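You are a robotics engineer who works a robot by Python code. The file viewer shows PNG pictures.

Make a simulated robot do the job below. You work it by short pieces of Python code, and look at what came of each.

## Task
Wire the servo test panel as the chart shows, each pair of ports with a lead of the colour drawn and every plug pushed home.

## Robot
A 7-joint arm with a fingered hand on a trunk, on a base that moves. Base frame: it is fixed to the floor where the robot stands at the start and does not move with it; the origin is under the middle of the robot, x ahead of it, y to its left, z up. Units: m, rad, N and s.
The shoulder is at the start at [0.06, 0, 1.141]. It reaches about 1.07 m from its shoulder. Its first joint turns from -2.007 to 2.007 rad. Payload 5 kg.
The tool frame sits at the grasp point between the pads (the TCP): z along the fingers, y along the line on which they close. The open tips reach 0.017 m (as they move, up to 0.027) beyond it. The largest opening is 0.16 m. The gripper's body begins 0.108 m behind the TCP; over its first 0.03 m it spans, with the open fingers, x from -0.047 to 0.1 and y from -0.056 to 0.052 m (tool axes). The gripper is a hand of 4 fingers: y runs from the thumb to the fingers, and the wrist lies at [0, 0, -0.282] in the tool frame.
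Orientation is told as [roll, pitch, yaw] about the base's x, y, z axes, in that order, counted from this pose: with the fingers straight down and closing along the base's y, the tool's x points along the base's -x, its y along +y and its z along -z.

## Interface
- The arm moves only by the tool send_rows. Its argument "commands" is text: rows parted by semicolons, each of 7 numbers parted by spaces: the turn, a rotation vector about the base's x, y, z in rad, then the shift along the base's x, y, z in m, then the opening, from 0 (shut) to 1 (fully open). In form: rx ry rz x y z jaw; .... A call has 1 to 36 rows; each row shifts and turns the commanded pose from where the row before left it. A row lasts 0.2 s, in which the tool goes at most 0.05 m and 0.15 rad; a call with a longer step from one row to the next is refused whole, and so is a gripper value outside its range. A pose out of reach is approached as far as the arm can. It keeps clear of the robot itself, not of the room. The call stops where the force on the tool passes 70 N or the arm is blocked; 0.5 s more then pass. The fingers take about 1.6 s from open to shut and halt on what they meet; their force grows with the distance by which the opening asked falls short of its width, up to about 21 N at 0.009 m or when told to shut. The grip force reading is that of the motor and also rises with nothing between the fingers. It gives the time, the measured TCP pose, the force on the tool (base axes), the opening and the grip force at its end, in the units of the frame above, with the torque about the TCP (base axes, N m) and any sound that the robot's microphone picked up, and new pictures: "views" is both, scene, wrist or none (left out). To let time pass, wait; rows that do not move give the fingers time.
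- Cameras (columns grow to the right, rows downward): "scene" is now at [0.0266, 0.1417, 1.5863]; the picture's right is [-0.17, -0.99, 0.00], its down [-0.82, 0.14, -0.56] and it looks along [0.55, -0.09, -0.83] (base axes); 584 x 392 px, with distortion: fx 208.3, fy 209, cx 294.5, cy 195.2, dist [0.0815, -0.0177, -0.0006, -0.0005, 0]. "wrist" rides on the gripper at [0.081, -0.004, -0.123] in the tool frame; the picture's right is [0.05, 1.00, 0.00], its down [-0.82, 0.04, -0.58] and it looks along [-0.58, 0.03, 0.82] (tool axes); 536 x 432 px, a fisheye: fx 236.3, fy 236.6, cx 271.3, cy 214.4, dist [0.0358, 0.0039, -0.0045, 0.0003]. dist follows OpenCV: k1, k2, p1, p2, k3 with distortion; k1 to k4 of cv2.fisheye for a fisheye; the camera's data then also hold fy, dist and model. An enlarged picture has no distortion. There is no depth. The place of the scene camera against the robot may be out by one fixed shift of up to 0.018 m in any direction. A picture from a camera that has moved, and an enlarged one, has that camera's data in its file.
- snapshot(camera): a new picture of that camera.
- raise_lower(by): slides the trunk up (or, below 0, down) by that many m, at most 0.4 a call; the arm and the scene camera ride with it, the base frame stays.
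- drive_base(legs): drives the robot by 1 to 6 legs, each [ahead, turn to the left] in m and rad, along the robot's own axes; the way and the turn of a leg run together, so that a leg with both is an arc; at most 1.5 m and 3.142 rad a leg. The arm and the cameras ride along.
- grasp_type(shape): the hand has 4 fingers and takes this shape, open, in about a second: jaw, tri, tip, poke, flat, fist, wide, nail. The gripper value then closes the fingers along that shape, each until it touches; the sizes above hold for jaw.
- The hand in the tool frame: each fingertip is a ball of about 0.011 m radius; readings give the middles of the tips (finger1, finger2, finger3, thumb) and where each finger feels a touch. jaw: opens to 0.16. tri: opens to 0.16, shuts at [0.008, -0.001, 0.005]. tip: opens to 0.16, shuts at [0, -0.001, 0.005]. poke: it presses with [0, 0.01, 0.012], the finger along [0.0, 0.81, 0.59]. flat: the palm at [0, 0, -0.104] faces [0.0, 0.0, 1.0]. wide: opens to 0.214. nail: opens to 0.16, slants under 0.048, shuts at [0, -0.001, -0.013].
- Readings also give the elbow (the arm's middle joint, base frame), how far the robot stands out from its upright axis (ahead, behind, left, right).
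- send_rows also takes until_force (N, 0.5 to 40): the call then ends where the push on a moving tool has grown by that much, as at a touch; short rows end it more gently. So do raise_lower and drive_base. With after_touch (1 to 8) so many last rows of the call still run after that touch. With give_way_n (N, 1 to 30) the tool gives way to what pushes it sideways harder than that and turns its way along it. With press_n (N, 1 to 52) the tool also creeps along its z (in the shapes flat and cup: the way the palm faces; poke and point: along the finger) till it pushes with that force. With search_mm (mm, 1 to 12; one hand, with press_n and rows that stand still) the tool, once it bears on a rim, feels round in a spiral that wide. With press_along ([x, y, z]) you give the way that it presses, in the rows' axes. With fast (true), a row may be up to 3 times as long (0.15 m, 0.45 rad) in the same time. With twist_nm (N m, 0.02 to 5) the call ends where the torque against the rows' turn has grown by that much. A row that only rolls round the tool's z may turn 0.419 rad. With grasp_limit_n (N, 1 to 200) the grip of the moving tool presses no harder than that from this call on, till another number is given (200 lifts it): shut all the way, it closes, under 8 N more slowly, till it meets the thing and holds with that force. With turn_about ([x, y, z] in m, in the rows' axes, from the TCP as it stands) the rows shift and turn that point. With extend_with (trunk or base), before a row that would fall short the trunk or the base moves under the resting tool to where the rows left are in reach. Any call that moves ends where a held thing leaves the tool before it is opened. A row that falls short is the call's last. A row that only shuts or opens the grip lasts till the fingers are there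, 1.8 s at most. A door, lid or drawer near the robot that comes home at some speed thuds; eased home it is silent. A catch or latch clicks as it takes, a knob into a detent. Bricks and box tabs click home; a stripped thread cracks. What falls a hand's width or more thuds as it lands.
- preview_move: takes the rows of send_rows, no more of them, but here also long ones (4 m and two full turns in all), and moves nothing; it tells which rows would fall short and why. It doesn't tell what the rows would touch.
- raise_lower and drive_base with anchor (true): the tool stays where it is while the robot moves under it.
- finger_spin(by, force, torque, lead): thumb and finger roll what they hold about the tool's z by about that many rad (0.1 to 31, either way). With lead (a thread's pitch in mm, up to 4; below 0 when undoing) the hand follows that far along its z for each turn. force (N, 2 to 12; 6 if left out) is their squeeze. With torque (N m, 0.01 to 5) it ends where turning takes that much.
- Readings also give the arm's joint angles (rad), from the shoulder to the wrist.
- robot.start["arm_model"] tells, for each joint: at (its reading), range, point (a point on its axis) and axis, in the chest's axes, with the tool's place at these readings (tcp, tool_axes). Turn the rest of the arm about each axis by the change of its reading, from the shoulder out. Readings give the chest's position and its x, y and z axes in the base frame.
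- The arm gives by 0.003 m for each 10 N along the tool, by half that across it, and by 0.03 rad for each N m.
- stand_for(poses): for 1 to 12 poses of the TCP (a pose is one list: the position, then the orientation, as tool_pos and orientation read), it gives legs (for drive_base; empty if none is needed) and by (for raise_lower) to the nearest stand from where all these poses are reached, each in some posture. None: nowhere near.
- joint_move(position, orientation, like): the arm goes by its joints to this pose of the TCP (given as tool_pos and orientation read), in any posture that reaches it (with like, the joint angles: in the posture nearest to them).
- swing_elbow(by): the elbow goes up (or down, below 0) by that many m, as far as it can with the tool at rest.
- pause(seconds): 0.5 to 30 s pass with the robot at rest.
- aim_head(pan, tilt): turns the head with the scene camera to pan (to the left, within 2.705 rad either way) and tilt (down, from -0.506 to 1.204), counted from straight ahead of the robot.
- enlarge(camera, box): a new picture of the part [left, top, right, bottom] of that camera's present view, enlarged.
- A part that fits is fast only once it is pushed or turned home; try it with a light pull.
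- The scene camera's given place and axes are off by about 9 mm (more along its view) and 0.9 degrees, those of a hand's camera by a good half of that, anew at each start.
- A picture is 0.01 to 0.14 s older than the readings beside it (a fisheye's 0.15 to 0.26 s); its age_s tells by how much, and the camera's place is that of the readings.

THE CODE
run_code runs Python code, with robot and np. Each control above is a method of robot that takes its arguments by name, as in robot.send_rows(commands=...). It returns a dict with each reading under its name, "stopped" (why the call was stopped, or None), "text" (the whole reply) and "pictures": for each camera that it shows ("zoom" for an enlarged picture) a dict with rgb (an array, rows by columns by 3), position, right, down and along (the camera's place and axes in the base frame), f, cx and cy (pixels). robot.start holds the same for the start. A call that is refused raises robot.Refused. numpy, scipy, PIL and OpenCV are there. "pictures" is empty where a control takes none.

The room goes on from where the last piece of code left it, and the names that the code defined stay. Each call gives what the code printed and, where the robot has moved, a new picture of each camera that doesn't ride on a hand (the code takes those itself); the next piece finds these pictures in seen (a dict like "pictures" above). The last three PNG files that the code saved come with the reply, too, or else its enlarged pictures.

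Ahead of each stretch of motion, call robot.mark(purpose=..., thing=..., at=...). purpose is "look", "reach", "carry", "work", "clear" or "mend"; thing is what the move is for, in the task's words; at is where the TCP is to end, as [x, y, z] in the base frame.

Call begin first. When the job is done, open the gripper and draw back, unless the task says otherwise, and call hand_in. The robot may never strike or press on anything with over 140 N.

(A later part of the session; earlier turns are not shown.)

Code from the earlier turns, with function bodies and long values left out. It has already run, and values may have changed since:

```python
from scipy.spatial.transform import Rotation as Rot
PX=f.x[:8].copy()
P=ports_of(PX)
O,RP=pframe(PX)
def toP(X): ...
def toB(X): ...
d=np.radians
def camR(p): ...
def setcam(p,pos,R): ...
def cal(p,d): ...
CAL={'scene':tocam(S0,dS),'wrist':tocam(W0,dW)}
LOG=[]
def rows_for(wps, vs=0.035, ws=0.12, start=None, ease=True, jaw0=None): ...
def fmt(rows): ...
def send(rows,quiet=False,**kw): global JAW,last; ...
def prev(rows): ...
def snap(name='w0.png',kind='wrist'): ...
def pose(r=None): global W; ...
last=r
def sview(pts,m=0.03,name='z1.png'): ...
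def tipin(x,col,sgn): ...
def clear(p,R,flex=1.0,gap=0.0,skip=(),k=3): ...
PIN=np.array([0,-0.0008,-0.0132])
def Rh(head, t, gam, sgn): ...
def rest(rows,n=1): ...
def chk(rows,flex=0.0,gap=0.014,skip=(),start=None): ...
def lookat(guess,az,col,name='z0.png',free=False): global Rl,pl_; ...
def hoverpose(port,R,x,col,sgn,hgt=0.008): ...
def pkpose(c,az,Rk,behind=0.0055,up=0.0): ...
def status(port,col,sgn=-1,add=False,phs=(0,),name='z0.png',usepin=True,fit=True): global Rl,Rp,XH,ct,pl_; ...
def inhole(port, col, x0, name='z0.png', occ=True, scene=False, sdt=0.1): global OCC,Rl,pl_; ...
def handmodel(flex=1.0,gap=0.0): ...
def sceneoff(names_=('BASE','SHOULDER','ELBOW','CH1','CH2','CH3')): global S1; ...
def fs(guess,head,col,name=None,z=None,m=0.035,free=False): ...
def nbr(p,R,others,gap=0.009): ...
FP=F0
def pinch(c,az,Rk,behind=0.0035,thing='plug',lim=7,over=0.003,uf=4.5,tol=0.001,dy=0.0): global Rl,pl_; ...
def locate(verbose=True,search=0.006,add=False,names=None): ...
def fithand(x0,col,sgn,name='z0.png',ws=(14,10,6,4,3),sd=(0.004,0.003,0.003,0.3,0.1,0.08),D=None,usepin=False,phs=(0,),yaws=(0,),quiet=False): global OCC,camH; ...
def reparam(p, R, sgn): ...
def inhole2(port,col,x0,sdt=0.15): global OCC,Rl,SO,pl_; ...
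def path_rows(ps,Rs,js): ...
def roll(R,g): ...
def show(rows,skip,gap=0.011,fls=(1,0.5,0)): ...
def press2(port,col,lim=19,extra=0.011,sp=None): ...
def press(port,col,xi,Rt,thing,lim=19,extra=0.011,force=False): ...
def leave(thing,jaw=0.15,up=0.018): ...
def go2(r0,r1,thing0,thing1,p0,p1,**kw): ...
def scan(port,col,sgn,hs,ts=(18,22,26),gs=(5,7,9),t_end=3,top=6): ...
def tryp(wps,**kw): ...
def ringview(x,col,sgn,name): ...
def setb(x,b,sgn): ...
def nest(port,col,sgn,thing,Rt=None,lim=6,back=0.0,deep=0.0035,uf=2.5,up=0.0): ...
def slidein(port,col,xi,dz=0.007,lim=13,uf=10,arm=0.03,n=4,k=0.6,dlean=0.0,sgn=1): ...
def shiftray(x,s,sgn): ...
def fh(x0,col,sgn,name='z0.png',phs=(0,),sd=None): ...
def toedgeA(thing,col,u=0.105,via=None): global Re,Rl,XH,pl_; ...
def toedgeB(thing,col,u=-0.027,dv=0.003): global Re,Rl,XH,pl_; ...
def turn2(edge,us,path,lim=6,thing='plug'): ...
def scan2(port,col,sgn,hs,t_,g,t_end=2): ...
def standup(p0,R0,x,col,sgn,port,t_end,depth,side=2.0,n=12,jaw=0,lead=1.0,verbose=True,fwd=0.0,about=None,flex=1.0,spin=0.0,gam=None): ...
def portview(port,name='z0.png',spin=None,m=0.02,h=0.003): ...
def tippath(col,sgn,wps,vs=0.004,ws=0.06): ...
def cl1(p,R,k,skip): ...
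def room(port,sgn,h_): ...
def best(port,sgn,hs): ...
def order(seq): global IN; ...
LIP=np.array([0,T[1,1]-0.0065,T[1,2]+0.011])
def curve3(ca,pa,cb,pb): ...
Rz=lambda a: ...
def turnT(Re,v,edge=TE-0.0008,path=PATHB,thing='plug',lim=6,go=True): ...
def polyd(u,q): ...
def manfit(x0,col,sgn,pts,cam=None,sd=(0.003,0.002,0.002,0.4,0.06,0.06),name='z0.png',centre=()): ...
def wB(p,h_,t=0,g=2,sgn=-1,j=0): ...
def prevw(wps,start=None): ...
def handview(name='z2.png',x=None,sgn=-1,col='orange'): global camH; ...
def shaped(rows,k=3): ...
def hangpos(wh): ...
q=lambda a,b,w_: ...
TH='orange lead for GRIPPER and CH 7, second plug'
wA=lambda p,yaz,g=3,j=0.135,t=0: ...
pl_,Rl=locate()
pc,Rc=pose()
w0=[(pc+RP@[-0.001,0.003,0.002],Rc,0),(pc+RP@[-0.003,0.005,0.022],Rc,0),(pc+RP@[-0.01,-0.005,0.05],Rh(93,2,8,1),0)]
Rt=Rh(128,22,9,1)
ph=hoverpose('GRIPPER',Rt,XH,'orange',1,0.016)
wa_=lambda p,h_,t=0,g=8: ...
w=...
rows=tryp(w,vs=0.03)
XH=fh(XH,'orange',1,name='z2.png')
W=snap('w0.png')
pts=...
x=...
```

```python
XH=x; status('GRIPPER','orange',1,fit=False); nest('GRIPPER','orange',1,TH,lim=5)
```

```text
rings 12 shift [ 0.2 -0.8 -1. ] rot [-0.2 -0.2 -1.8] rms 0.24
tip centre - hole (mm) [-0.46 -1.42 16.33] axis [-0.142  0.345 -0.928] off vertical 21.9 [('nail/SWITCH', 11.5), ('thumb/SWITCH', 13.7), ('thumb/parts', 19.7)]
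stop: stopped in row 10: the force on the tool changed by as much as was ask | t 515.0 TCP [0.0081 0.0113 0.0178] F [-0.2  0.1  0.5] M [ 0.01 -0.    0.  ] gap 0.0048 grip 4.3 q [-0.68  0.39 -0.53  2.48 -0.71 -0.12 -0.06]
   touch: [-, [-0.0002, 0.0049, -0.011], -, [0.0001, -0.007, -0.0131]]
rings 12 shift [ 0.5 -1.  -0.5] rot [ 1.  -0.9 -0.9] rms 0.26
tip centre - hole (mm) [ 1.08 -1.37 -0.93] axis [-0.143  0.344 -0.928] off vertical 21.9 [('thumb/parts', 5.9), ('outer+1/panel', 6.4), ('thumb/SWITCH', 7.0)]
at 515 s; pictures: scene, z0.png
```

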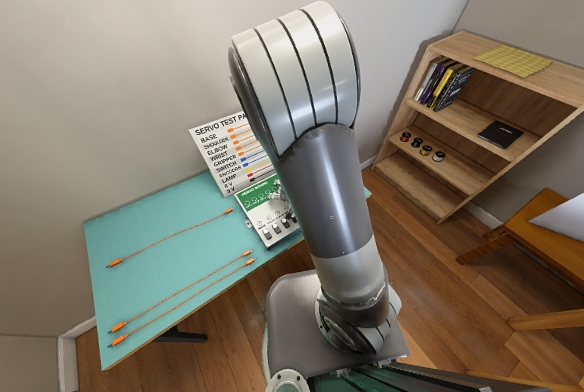

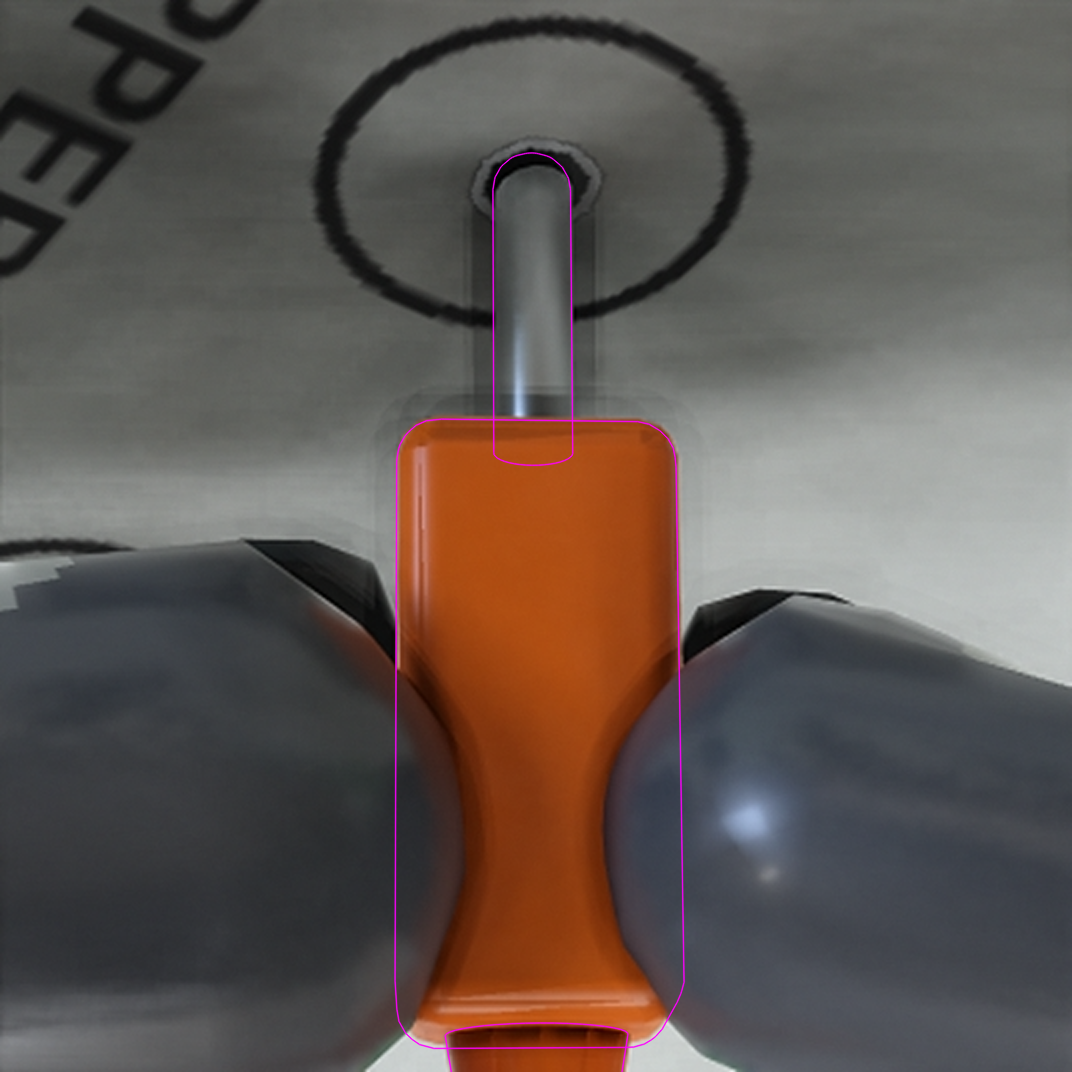

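```python
XH=shiftray(XH,-0.001,1); status('GRIPPER','orange',1,fit=False)
rows,x1=standup(pl_,Rl,XH,'orange',1,'GRIPPER',2,0.002,gam=5.5,spin=0); prev(rows)
if standup.worst>2:
    robot.mark(purpose='work',thing=TH,at=list(standup.end[0])); send(rest(rows,1),grasp_limit_n=5,until_force=7)
    xi=inhole('GRIPPER','orange',[0.0113,PX[3]+d(128),0,0],sdt=0.02)
```

```text
rings 12 shift [ 0.5 -1.  -0.5] rot [ 1.1 -1.  -0.8] rms 0.24
tip centre - hole (mm) [ 0.51 -0.76 -0.38] axis [-0.143  0.344 -0.928] off vertical 21.9 [('thumb/parts', 5.9), ('outer+1/panel', 6.4), ('thumb/SWITCH', 7.0)]
pivot by 41 side 1.3 [('thumb/parts', 5.9), ('outer+1/panel', 7.1), ('outer+1/panel', 7.5), ('thumb/parts', 7.5), ('thumb/parts', 6.9)] roll 5.5 | 5.5 lower: [('outer+1/panel', 2.1), ('thumb/parts', 2.6), ('outer-1/panel', 4.1)] open [('thumb/parts', 3.4)] [('thumb/parts', 3.4)]
every row is in reach
fingertips at the last pose, as now bent (base frame): [[0.652, -0.052, 0.879], [0.621, -0.141, 0.885], [0.699, -0.089, 0.881], [0.603, -0.163, 0.884]]
stop:  | t 518.1 TCP [-0.0009  0.0243  0.0155] F [-0.4 -0.2  0.9] M [-0.01  0.01  0.  ] gap 0.0033 grip 5.0 q [ 0.43  0.47  0.58  2.26 -0.58  0.51 -0.71]
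   touch: [-, [0.0004, 0.0061, -0.0088], -, [-0.0005, -0.0059, -0.0115]]
GRIPPER gap 10.54 mm spin 126 tilt u 2.7 v -1.6 deg n 90 score 69 pinch [-3.2  3.1 28.7]
at 518 s; pictures: scene, z0.png
```

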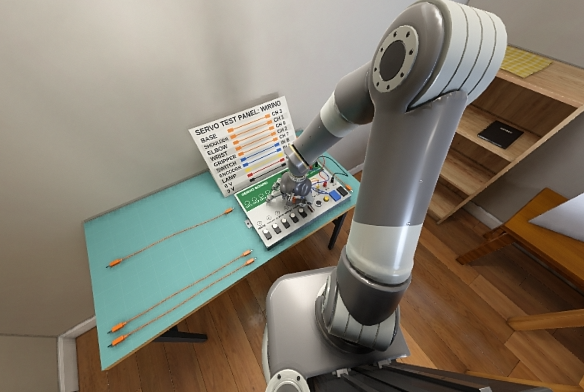

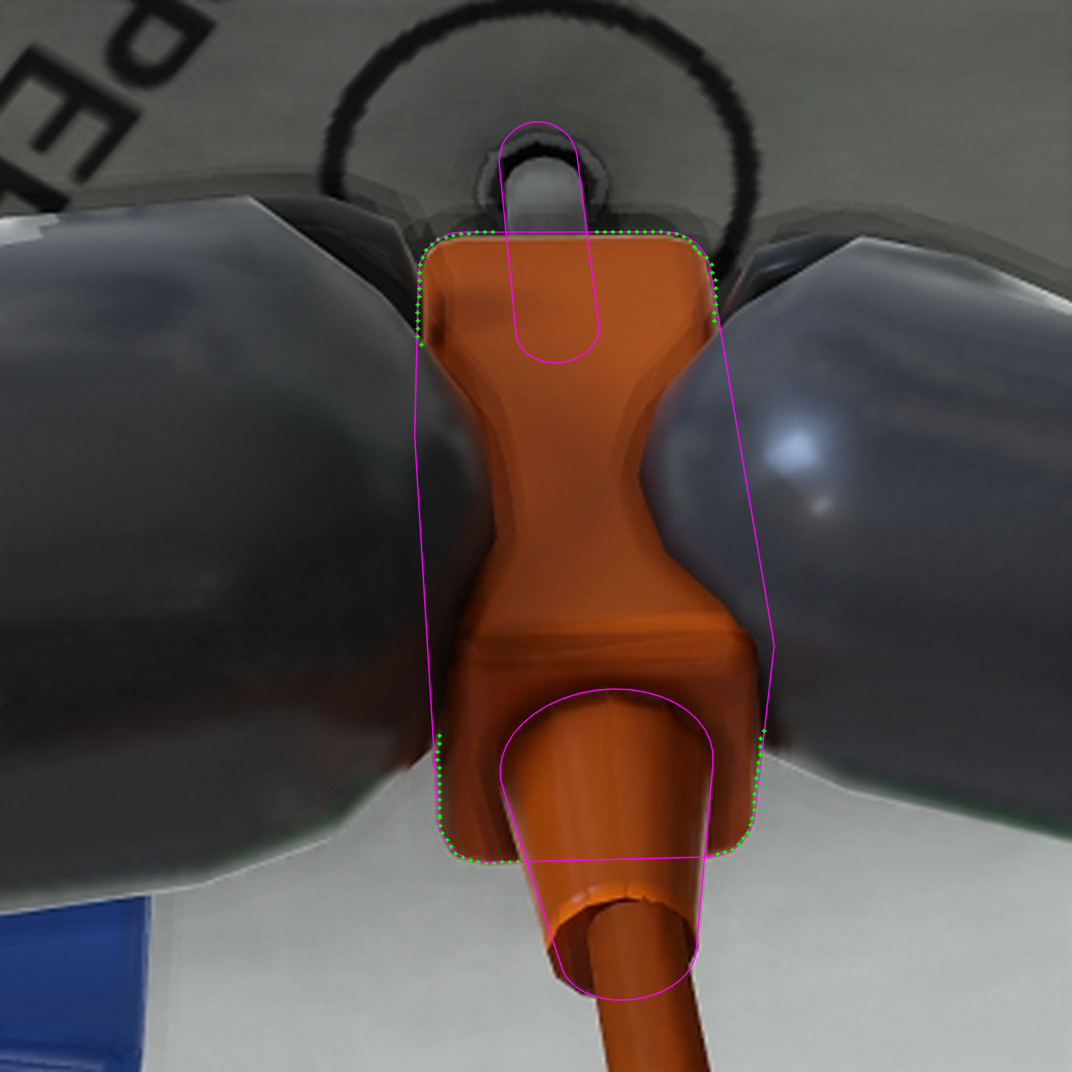

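```python
rows=slidein('GRIPPER','orange',xi,dz=0.0052,sgn=1,k=0.5,dlean=1); send(rows,grasp_limit_n=13,until_force=10)
xi=inhole('GRIPPER','orange',[0.0058,xi[1],0,0],sdt=0.02)
```

```text
n 5 clear [('thumb/parts', 2.9), ('thumb/parts', 3.9), ('thumb/parts', 5.1)] end thumb/parts 2.9
lean 1.9 -> 0.9
stop:  | t 519.5 TCP [-0.002   0.0243  0.0105] F [ 0.8 -0.2  2.8] M [-0.02 -0.03  0.03] gap 0.0033 grip 13.3 q [ 0.44  0.48  0.58  2.25 -0.58  0.52 -0.71]
   touch: [-, [-0.0015, 0.0051, -0.0035], -, [-0.0006, -0.006, -0.0061]]
GRIPPER gap 6.59 mm spin 128 tilt u 0.8 v -0.1 deg n 87 score 61 pinch [-3.7  3.5 23.9]
at 520 s; pictures: scene, z0.png
```

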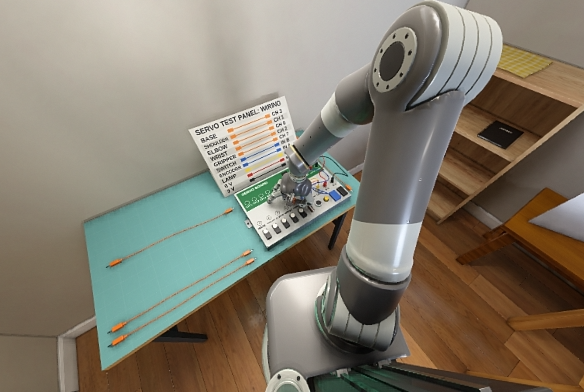

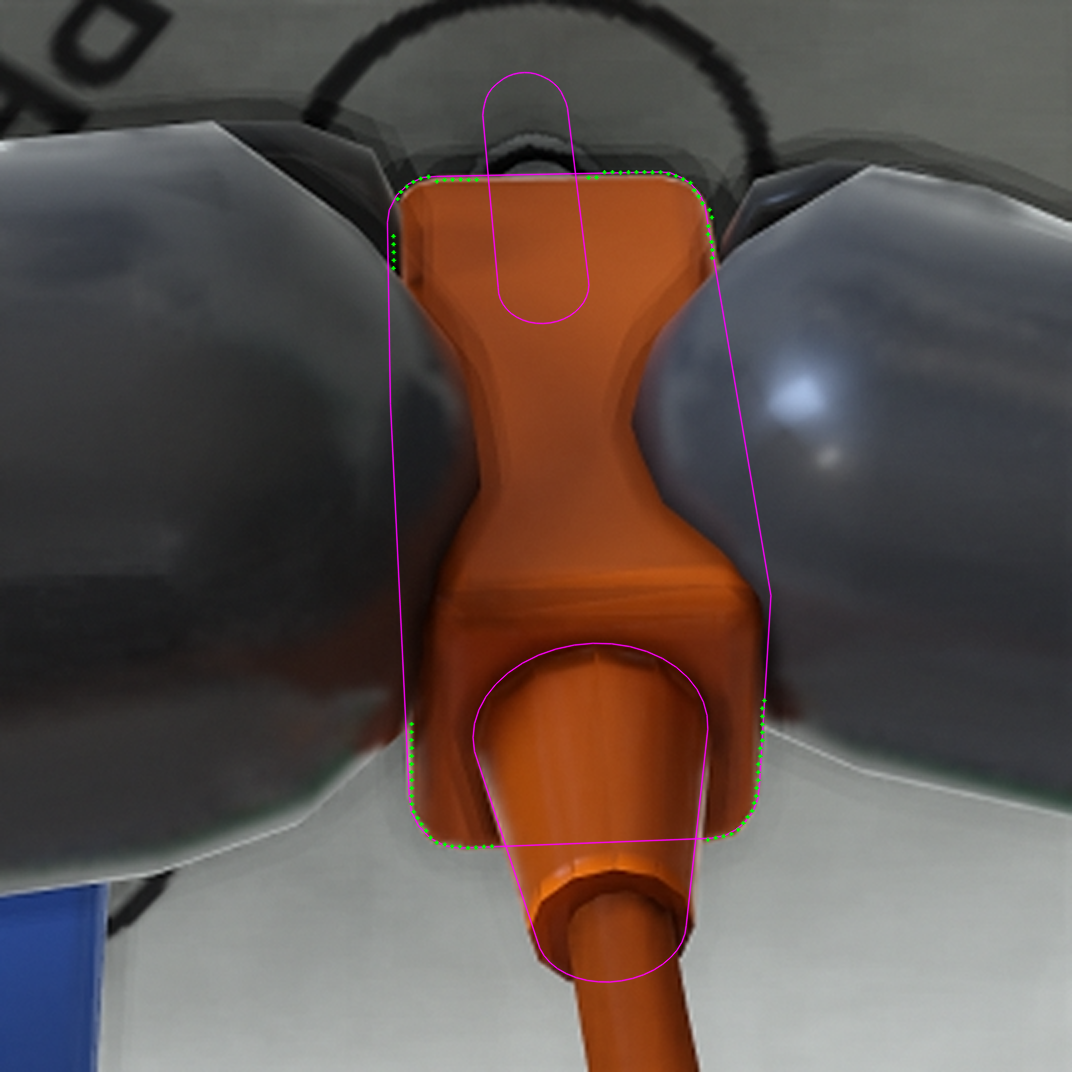

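```python
x=press('GRIPPER','orange',xi,Rh(128,0,3,1),TH)
```

```text
n 5 clear [('thumb/parts', 4.4), ('thumb/parts', 10.1), ('thumb/parts', 15.3)] end thumb/SWITCH 16.8
stop:  | t 521.1 TCP [0.0019 0.0209 0.0243] F [ 0.4  0.5 -0.5] M [0. 0. 0.] gap 0.0207 grip 0.1 q [ 0.44  0.47  0.6   2.21 -0.59  0.62 -0.78]
   mean force: [0.42, -0.15, -0.06]
GRIPPER gap 6.90 mm spin 127 tilt u -0.1 v 0.4 deg n 155 score 120 pinch [-0.4 -1.2 37.6]
stop: stopped in row 10: the force on the tool changed by as much as was ask | t 524.4 TCP [0.0025 0.0212 0.0197] F [-0.4 -0.4  3.2] M [0.01 0.03 0.  ] gap 0.0034 grip 20.7 q [ 0.42  0.48  0.58  2.21 -0.6   0.61 -0.76]
   touch: [-, [0.0018, 0.0043, -0.0028], -, [0.0006, -0.0084, -0.0031]] | heard: snap
GRIPPER gap 0.26 mm spin 128 tilt u -0.9 v 0.8 deg n 134 score 109 pinch [ 0.3 -0.  32.6]
['6V', 'MOTOR', '9V', 'LOGIC', 'OUT', 'LAMP', 'INB', 'SWITCH', 'INA', 'ENCODER', 'CH7', 'GRIPPER']
at 524 s; pictures: scene, z1.png, z0.png
```

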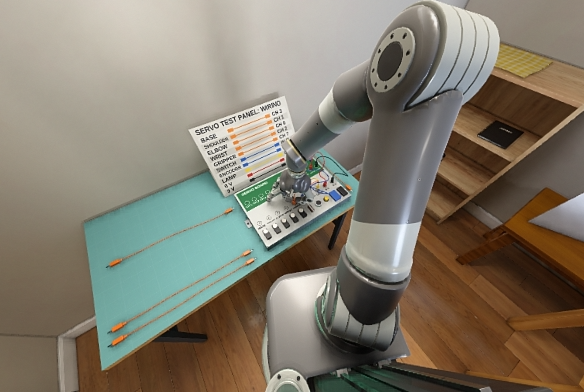

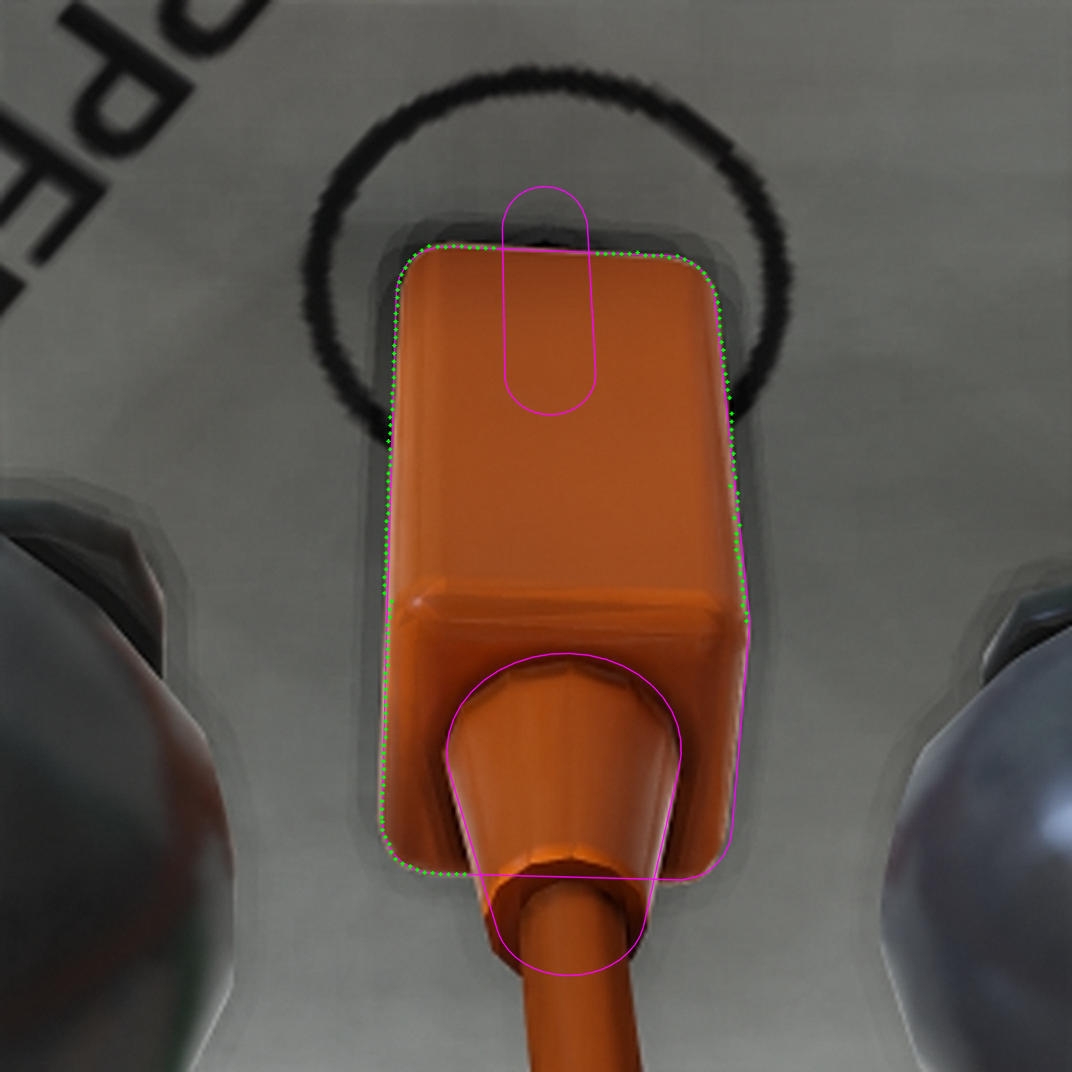

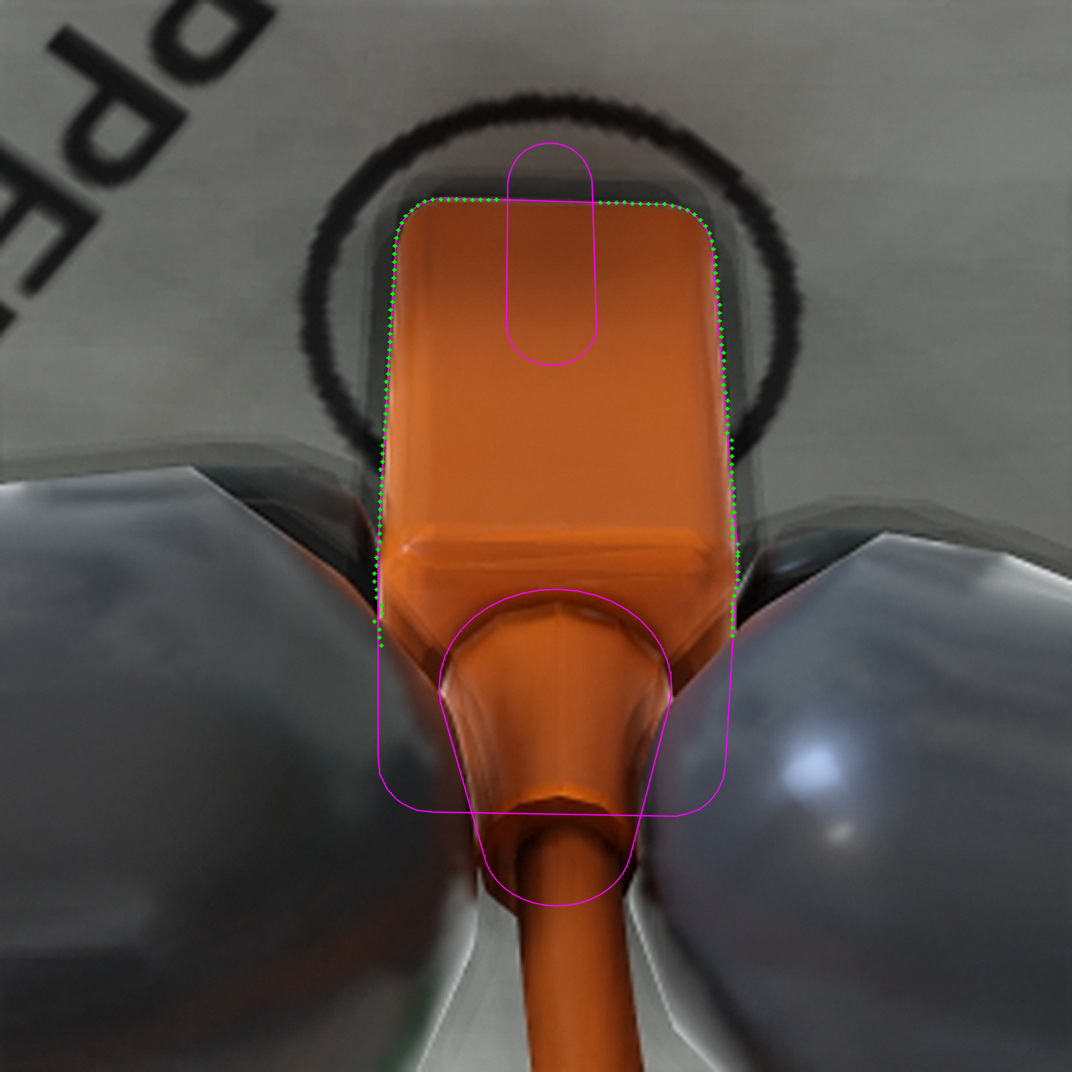

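```python
SO=sceneoff(('BASE','SHOULDER','CH1','CH2','CH3')); c,az=fs(FP['R1'][0],180,'orange',name='z0.png'); FP['R1']=(c,az)
cam=sview([toB([0.0,0.05,0.1]),toB([0.15,-0.25,0.06]),toB([-0.13,-0.3,-0.03])],0.03,name='z1.png'); camS=setcam(cam,cam['position']-SO,camR(cam))
print(LIP)
```

```text
scene off [-0.7  0.3  0. ] 5
orange at [ -55.4 -244.2  -30. ] heading 180.7 pitch -0.0 roll -0.0 n 57 score 55
[0.     0.0233 0.0004]
at 524 s; pictures: z0.png, z1.png
```

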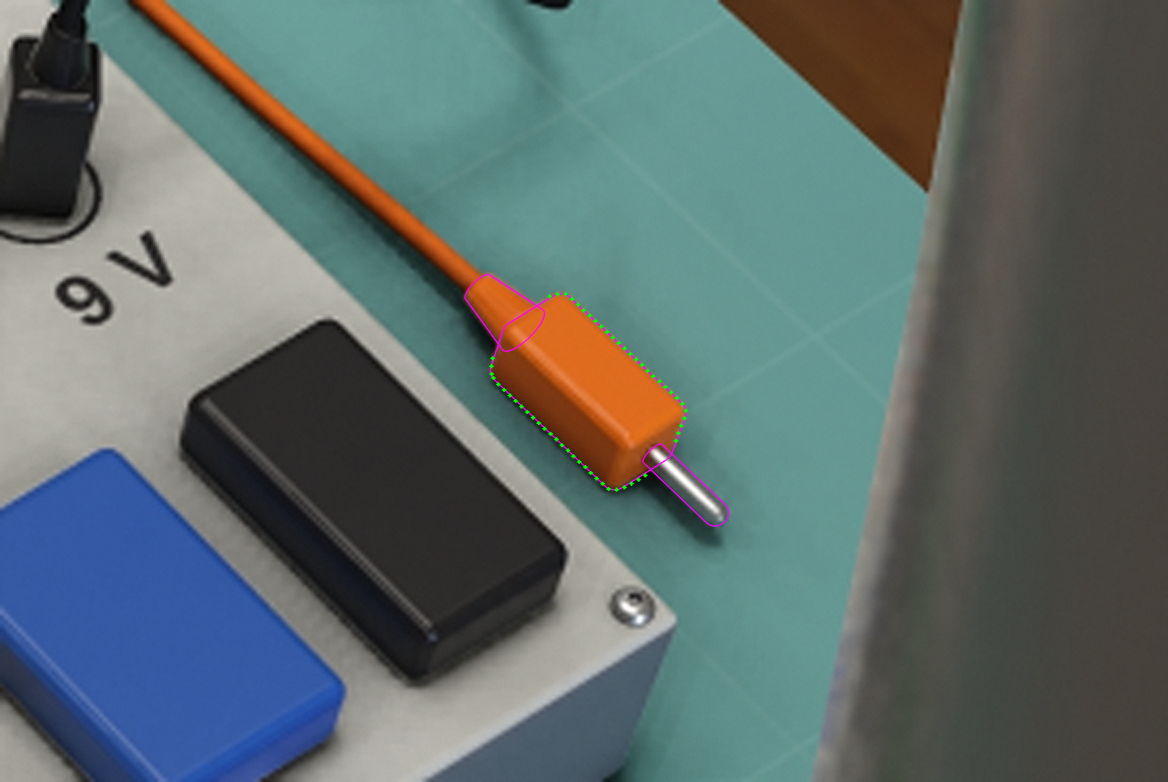

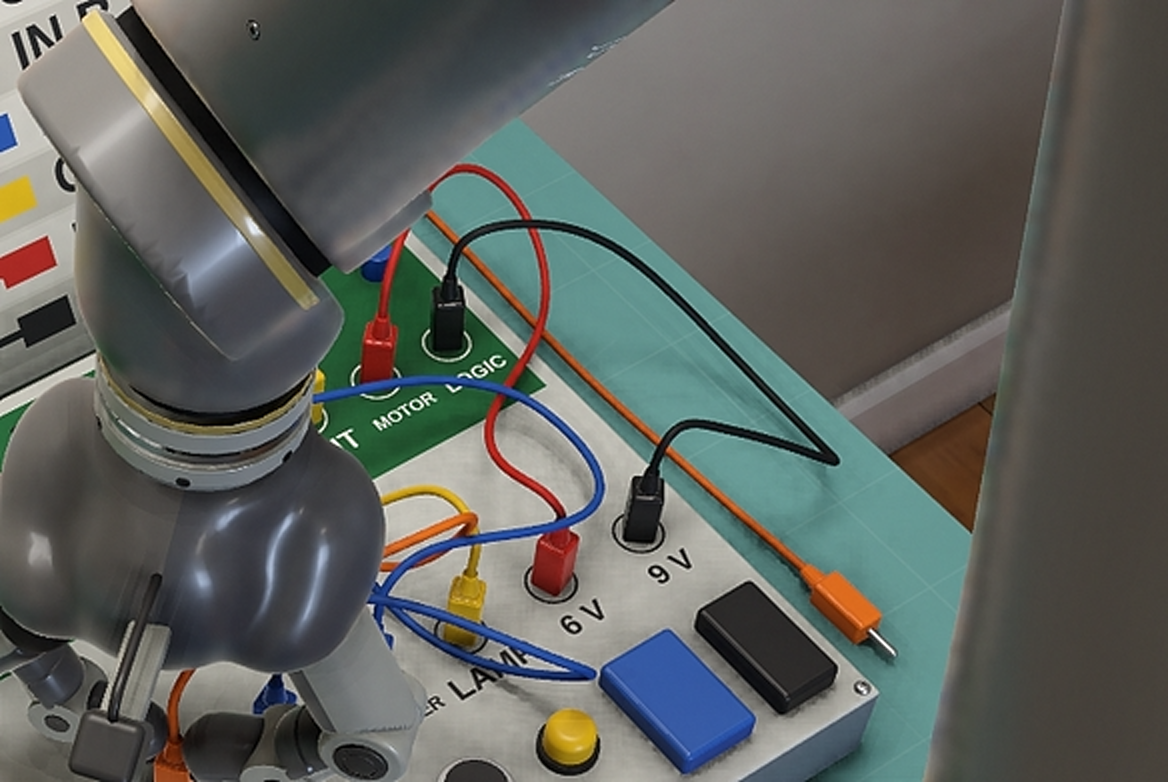

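```python
pc,Rc=pose(); p18,R18=pose(LOG[180]); cw=cal(setcam(W,p18+R18@Rc.T@(W['position']-pc),R18@Rc.T@camR(W)),CAL['wrist'])
bk=curve3(camS,[(665,440),(690,423),(730,429),(770,441),(810,455),(836,460),(790,400)],cw,[(601,125),(599,150),(594,175),(590,190),(594,200),(605,204),(625,205),(650,199),(675,184),(695,160)])
def Ry(yaz,g=0,t=0): return Rh(yaz+90,t,g,1)
LT=np.array([0,-0.0247,-0.0005])
for yaz in (180,190,200):
    R=Ry(yaz,0); lip=toP(c)+[0.017,0,0.0035]; p=toB(lip)-R@LT; nm,X,rr=handmodel(0,0.028); Xp=toP(X@R.T+p)
    print(yaz,[(a,float(b)) for a,b in clear(p,R,0,0.028,k=4)],'black',[round(float((np.linalg.norm(Xp-q,axis=1)-rr).min()*1000)) for q in bk])
print([ (r['finger_gap'],r['fingertips'][1],r['fingertips'][3],r.get('touch')) for r in LOG[171:175]])
```

```text
(665, 440) [  87. -291. -102.] 0.2
(690, 423) [  -4. -193.   59.] 0.0
(730, 429) [  55. -292.  -65.] 0.1
(770, 441) [  -7. -237.   24.] 0.0
(810, 455) [  10. -287.  -34.] 0.0
(836, 460) [  -7. -278.  -15.] 1.1
(790, 400) [ -11. -236.   51.] 0.1
180 [('nail/table', 8.8), ('finger/table', 10.0), ('thumb/table', 11.8), ('thumb/panel', 21.1)] black [129, 28, 82, 2, 37, 21, -3]
190 [('nail/table', 8.8), ('finger/table', 10.0), ('thumb/table', 11.8), ('thumb/panel', 13.8)] black [130, 30, 84, 0, 42, 26, -6]
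200 [('thumb/panel', 7.2), ('nail/table', 8.8), ('finger/table', 10.0), ('thumb/table', 11.8)] black [132, 26, 88, 0, 47, 30, -7]
[(0.0274, [0.0002, 0.0242, -0.0118], [0.0001, -0.0255, -0.0138], None), (0.0373, [-0.0002, 0.0298, -0.0106], [0.0003, -0.0317, -0.0132], None), (0.0373, [-0.0002, 0.0298, -0.0106], [0.0003, -0.0317, -0.0132], None), (0.0212, [0.0002, 0.0206, -0.0113], [0.0006, -0.0241, -0.0139], None)]
at 524 s; pictures: none, as the robot has not moved
```

```python
TH0=TH; TH='orange lead for ELBOW and CH 6, first plug'
LT=np.array([0,-0.0235,-0.0012]); Rs_=Ry(188,2); ps_=toB(toP(c)+[0.018,0.0005,0.012])-Rs_@LT; print(toP(ps_),toP(ps_+Rs_@PIN))
r0,p0,Rc=leave('',0.15)
w=[wA([-0.02,0.047,0.075],30,j=0.15),wA([-0.09,0.04,0.115],-5,j=0.17),wA([-0.16,-0.04,0.115],-55,j=0.2),wA([-0.185,-0.16,0.075],-112,j=0.24),wA([-0.165,-0.245,0.02],-158,2,j=0.24),wA([-0.115,-0.252,-0.002],-170,2,j=0.24),(ps_,Rs_,0.24)]
r1=tryp(w,start=(p0,Rc),jaw0=0.15,ws=0.14,vs=0.033); chk(r1,flex=0,gap=0.028,start=(p0,Rc)); print(robot.preview_move(commands=fmt(np.r_[[r0.sum(0)*[1,1,1,1,1,1,0.25]],r1[:35]]))['text'][:300])
```

```text
[-0.06067492 -0.24701522 -0.01837913] [-0.05942699 -0.24683983 -0.00521509]
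32 every row is in reach

n 32 clear [('thumb/panel', 13.8), ('thumb/panel', 14.6), ('thumb/panel', 14.7)] end thumb/panel 14.7
every row is in reach
fingertips at the last pose, as now bent (base frame): [[0.549, -0.493, 0.837], [0.617, -0.431, 0.849], [0.525, -0.438, 0.837], [0.643, -0.42, 0.85]]
at 524 s; pictures: scene
```

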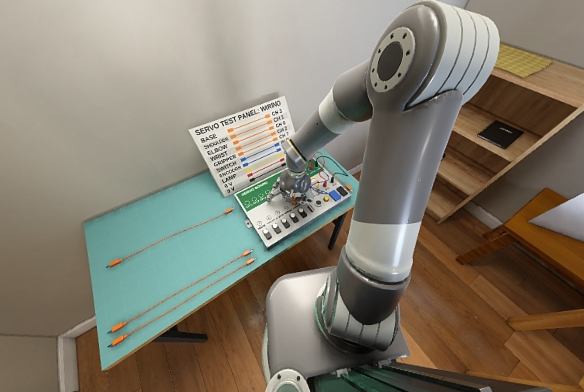

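```python
go2(r0,r1,TH0,TH,p0,ps_); c,az,_,_=lookat(c,az,'orange'); W=snap('w0.png')
S1=robot.snapshot(camera='scene')['pictures']['scene']; cam=sview([toB([0.0,0.05,0.1]),toB([0.15,-0.25,0.06]),toB([-0.13,-0.3,-0.03])],0.03,name='z1.png'); print(last['fingertips'])
```

```text
stop:  | t 532.2 TCP [-0.0618 -0.2462 -0.0199] F [ 0.2 -1.  -0.2] M [ 0.03  0.01 -0.01] gap 0.037 grip 0.0 q [ 0.4   0.68 -0.01  1.86 -0.22  0.73  2.  ]
   mean force: [0.41, 0.27, 0.45]
rings 5 shift [-0.4 -1.5 -0.7] rot [ 1.4  2.8 -1. ] rms 0.58
orange at [ -55.1 -244.3  -30. ] heading 180.4 pitch 0.0 roll 0.1 n 159 score 135
[[0.0297, 0.1234, -0.0132], [0.0008, 0.03, -0.0123], [-0.03, 0.1239, -0.0146], [-0.0002, -0.0312, -0.0139]]
at 532 s; pictures: scene, z0.png, w0.png, z1.png
```

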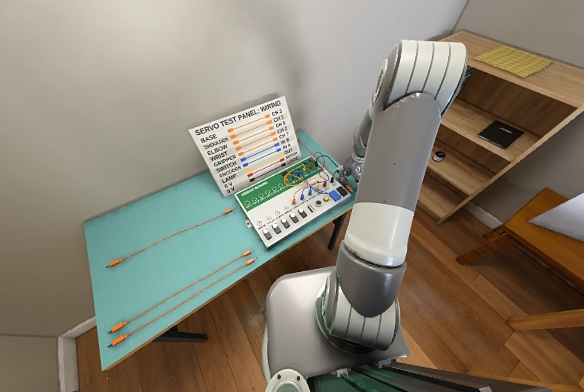

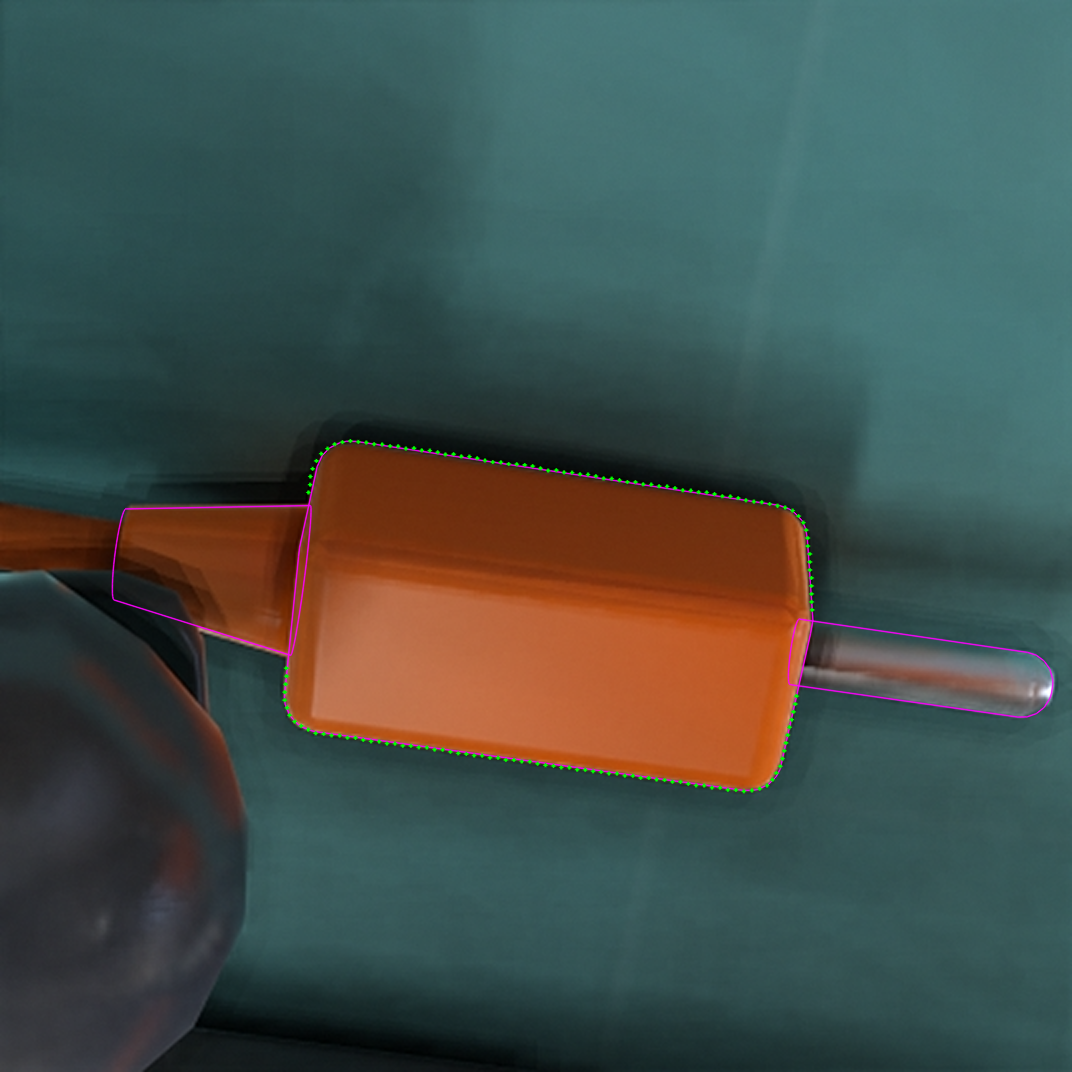

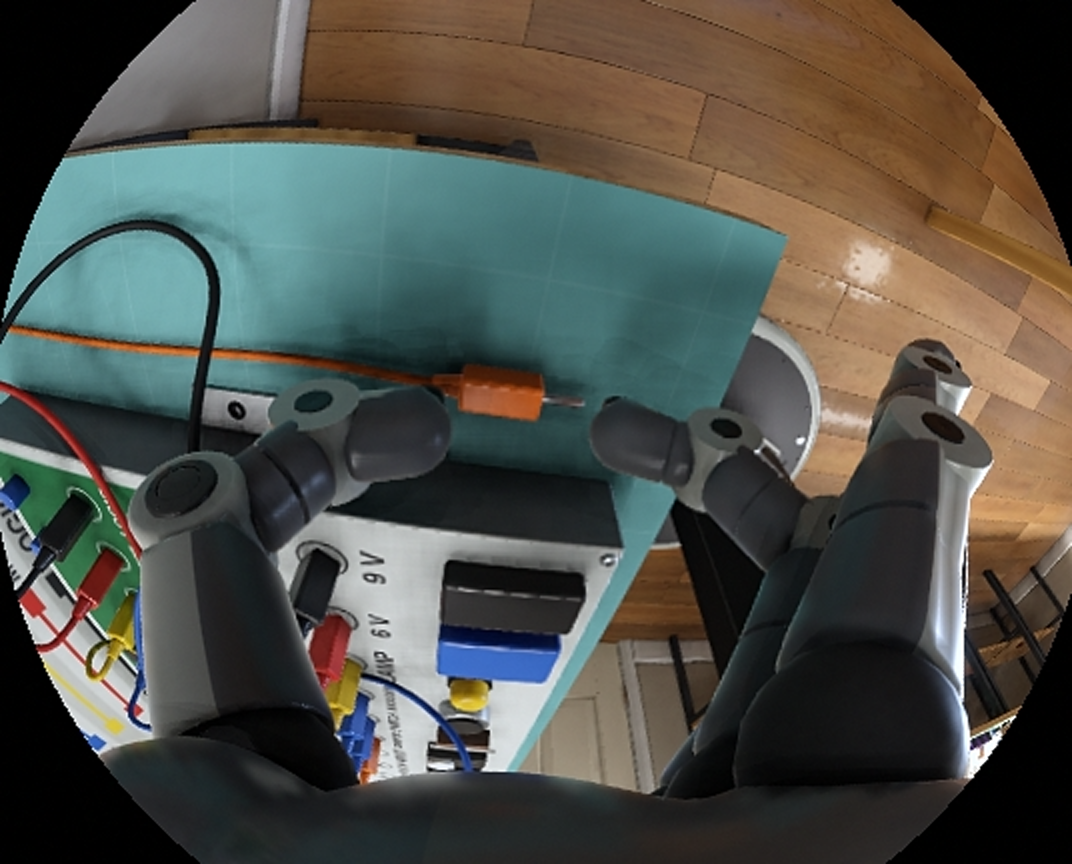

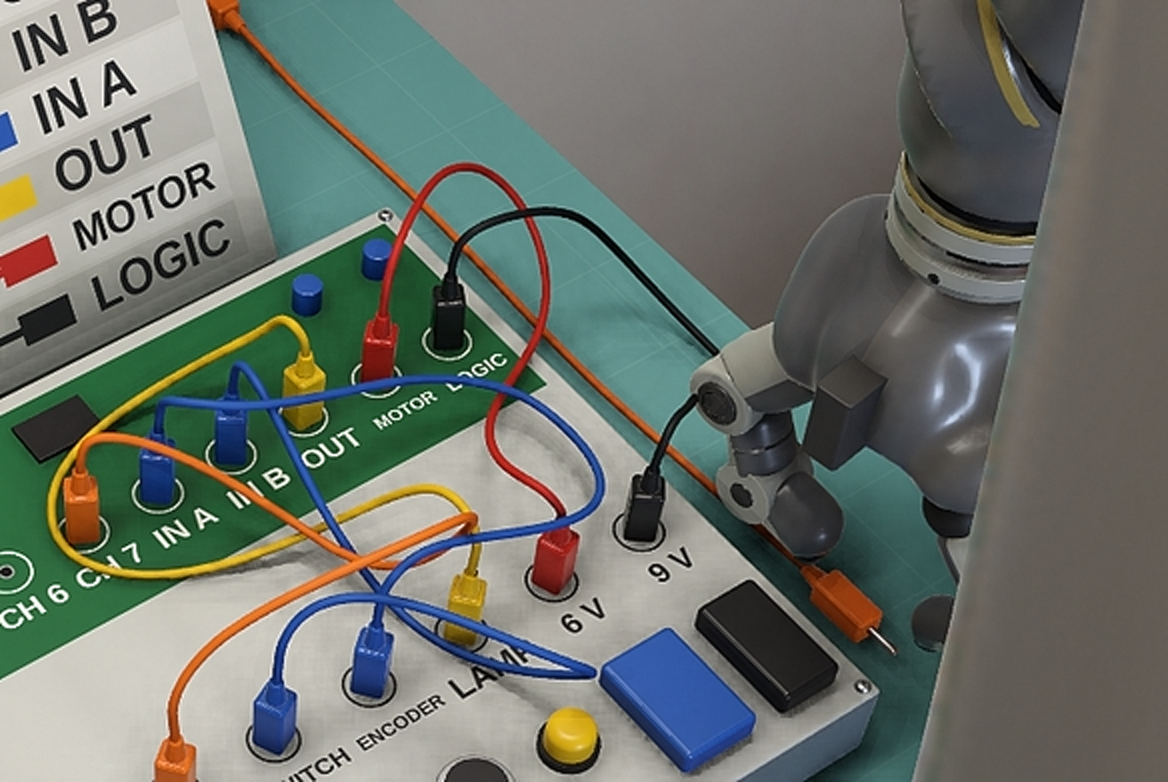

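```python
print('lip',(toP(pl_+Rl@LT)*1000).round(1))
for (u_,v_,h_) in ((-117,-262,200),(-117,-266,200),(-117,-270,200),(-119,-266,195),(-119,-262,205),(-119,-270,192)):
    cc=toB([u_/1000,v_/1000,-0.03]); Rk=Rh(h_,0,2,-1); print(u_,v_,h_,[(a,float(b)) for a,b in clear(pkpose(cc,PX[3]+d(h_),Rk,0.004),Rk,0,0.011,k=6) if 'table' not in a])
```

```text
lip [ -37.9 -244.6  -19.5]
-117 -262 200 [('thumb/panel', 13.6), ('thumb/parts', 27.3), ('nail/panel', 28.8)]
-117 -266 200 [('thumb/panel', 14.9), ('thumb/parts', 27.6), ('nail/panel', 32.5)]
-117 -270 200 [('thumb/panel', 16.3), ('thumb/parts', 28.4), ('nail/panel', 36.3)]
-119 -266 195 [('thumb/panel', 12.7), ('thumb/parts', 24.2), ('nail/panel', 32.7)]
-119 -262 205 [('thumb/panel', 19.1), ('nail/panel', 30.6), ('thumb/parts', 33.4)]
-119 -270 192 [('thumb/panel', 10.7), ('thumb/parts', 21.9), ('nail/panel', 36.3)]
at 532 s; pictures: none, as the robot has not moved
```

```python
rows=rest(np.array([np.r_[0,0,0,RP@[-0.0008,0.0002,-0.0035],0.24]]+[[0,0,0,0,0,-0.0012,0.24]]*5),1)
robot.mark(purpose='reach',thing=TH,at=list(pl_+[0,0,-0.0075])); send(rows,until_force=1.8); c,az,_,_=lookat(c,az,'orange'); print('lip',(toP(pl_+Rl@LT)*1000).round(1))
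```

```text
stop: stopped in row 7: the force on the tool changed by as much as was aske | t 534.3 TCP [-0.0613 -0.2462 -0.0272] F [-0.6 -0.4  1.3] M [-0.01 -0.02  0.03] gap 0.0381 grip 0.0 q [ 0.4   0.7  -0.01  1.85 -0.21  0.71  2.  ]
   touch: [-, -, -, [0.0001, -0.0234, -0.0019]]
rings 4 shift [ 0.6 -1.9 -1. ] rot [0.  0.3 0.4] rms 0.46
orange at [ -54.5 -243.2  -30. ] heading 175.8 pitch -0.0 roll 0.1 n 154 score 117
lip [ -37.8 -245.5  -28.4]
at 534 s; pictures: scene, z0.png
```

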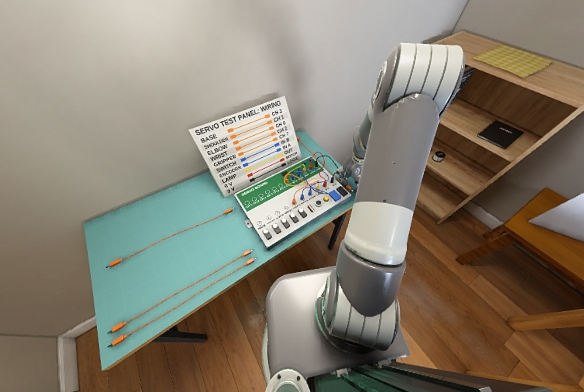

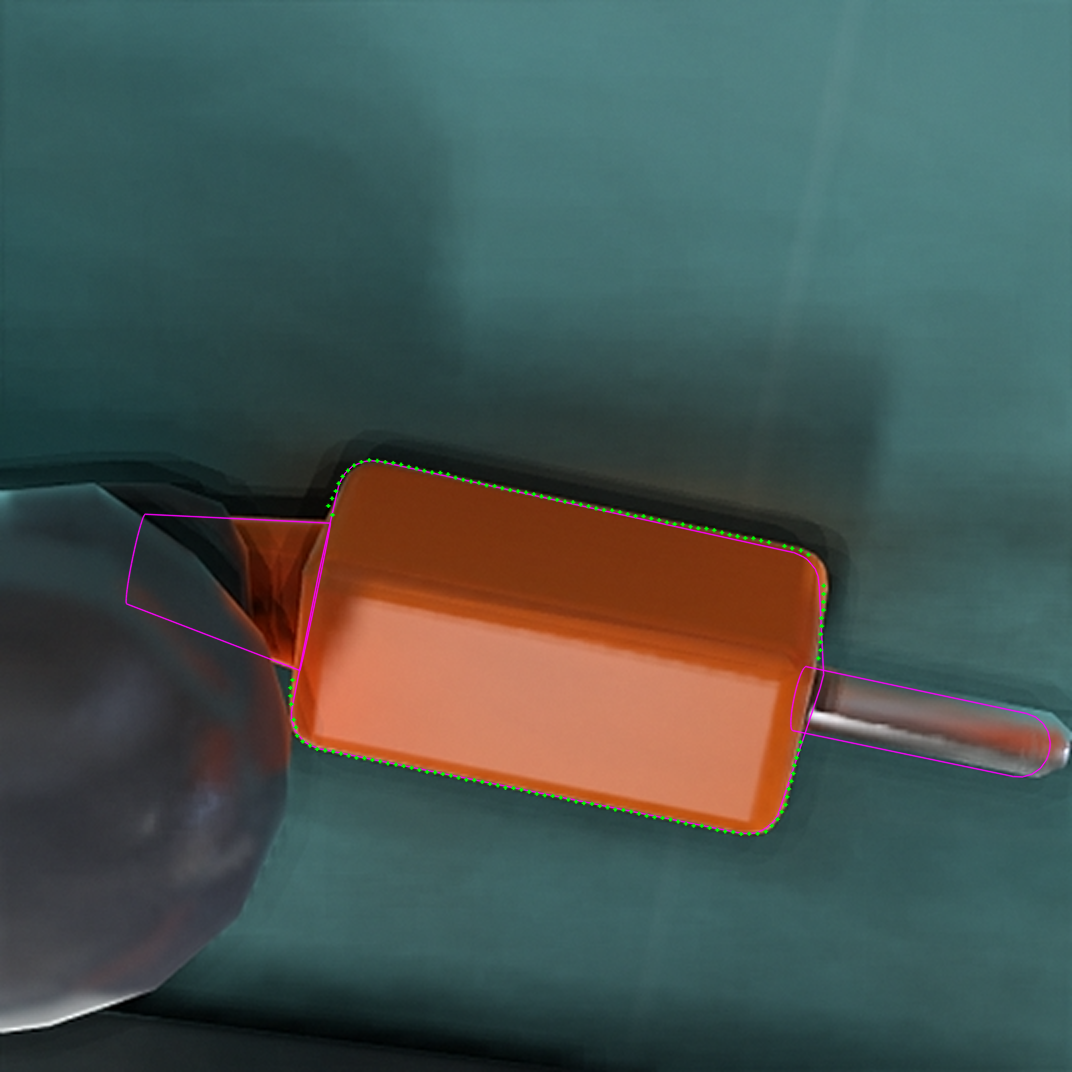

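```python
l0=toP(pl_+Rl@LT); wl=-0.0259
pts=[(l0,188),([-0.039,-0.2448,wl],188),([-0.047,-0.2450,wl],189),([-0.06,-0.2470,wl],193),([-0.075,-0.2508,wl],197),([-0.09,-0.2555,wl],199),([-0.1046,-0.2603,wl],199)]
ps=[pl_];Rs=[Rl]
for (a,ya),(b,yb) in zip(pts[:-1],pts[1:]):
    n=max(1,int(np.ceil(np.linalg.norm(np.array(b)-a)/0.008)))
    for s in np.linspace(0,1,n+1)[1:]:
        R=Rot.from_euler('z',d(ya+(yb-ya)*s-188)).as_matrix()@Rl; Rs.append(R); ps.append(toB(np.array(a)+(np.array(b)-a)*s)-R@LT)
rows=rest(path_rows(ps,Rs,np.full(len(ps)-1,0.24)),2); rows[0,5]+=0.0004; chk(rows,flex=0,gap=0.028,start=(pl_,Rl))
robot.mark(purpose='work',thing=TH,at=list(ps[-1])); send(rows,until_force=5)
c,az,_,_=lookat(toB([-0.117,-0.264,-0.03]),PX[3]+d(196),'orange'); print('lip',(toP(pl_+Rl@LT)*1000).round(1)); W=snap('w0.png')
```

```text
n 13 clear [('nail/table', 10.3)] end nail/table 10.3
stop:  | t 537.9 TCP [-0.1263 -0.2664 -0.0266] F [-0.1 -0.1  1.1] M [ 0.03 -0.02  0.02] gap 0.038 grip 0.0 q [ 0.55  0.65  0.02  1.95 -0.24  0.64  1.75]
   mean force: [-0.31, -0.42, -0.22]
no rings
orange at [-115.9 -265.3  -30. ] heading 192.1 pitch 0.0 roll 0.2 n 176 score 132
lip [-103.8 -258.6  -25.2]
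at 538 s; pictures: scene, z0.png, w0.png
```

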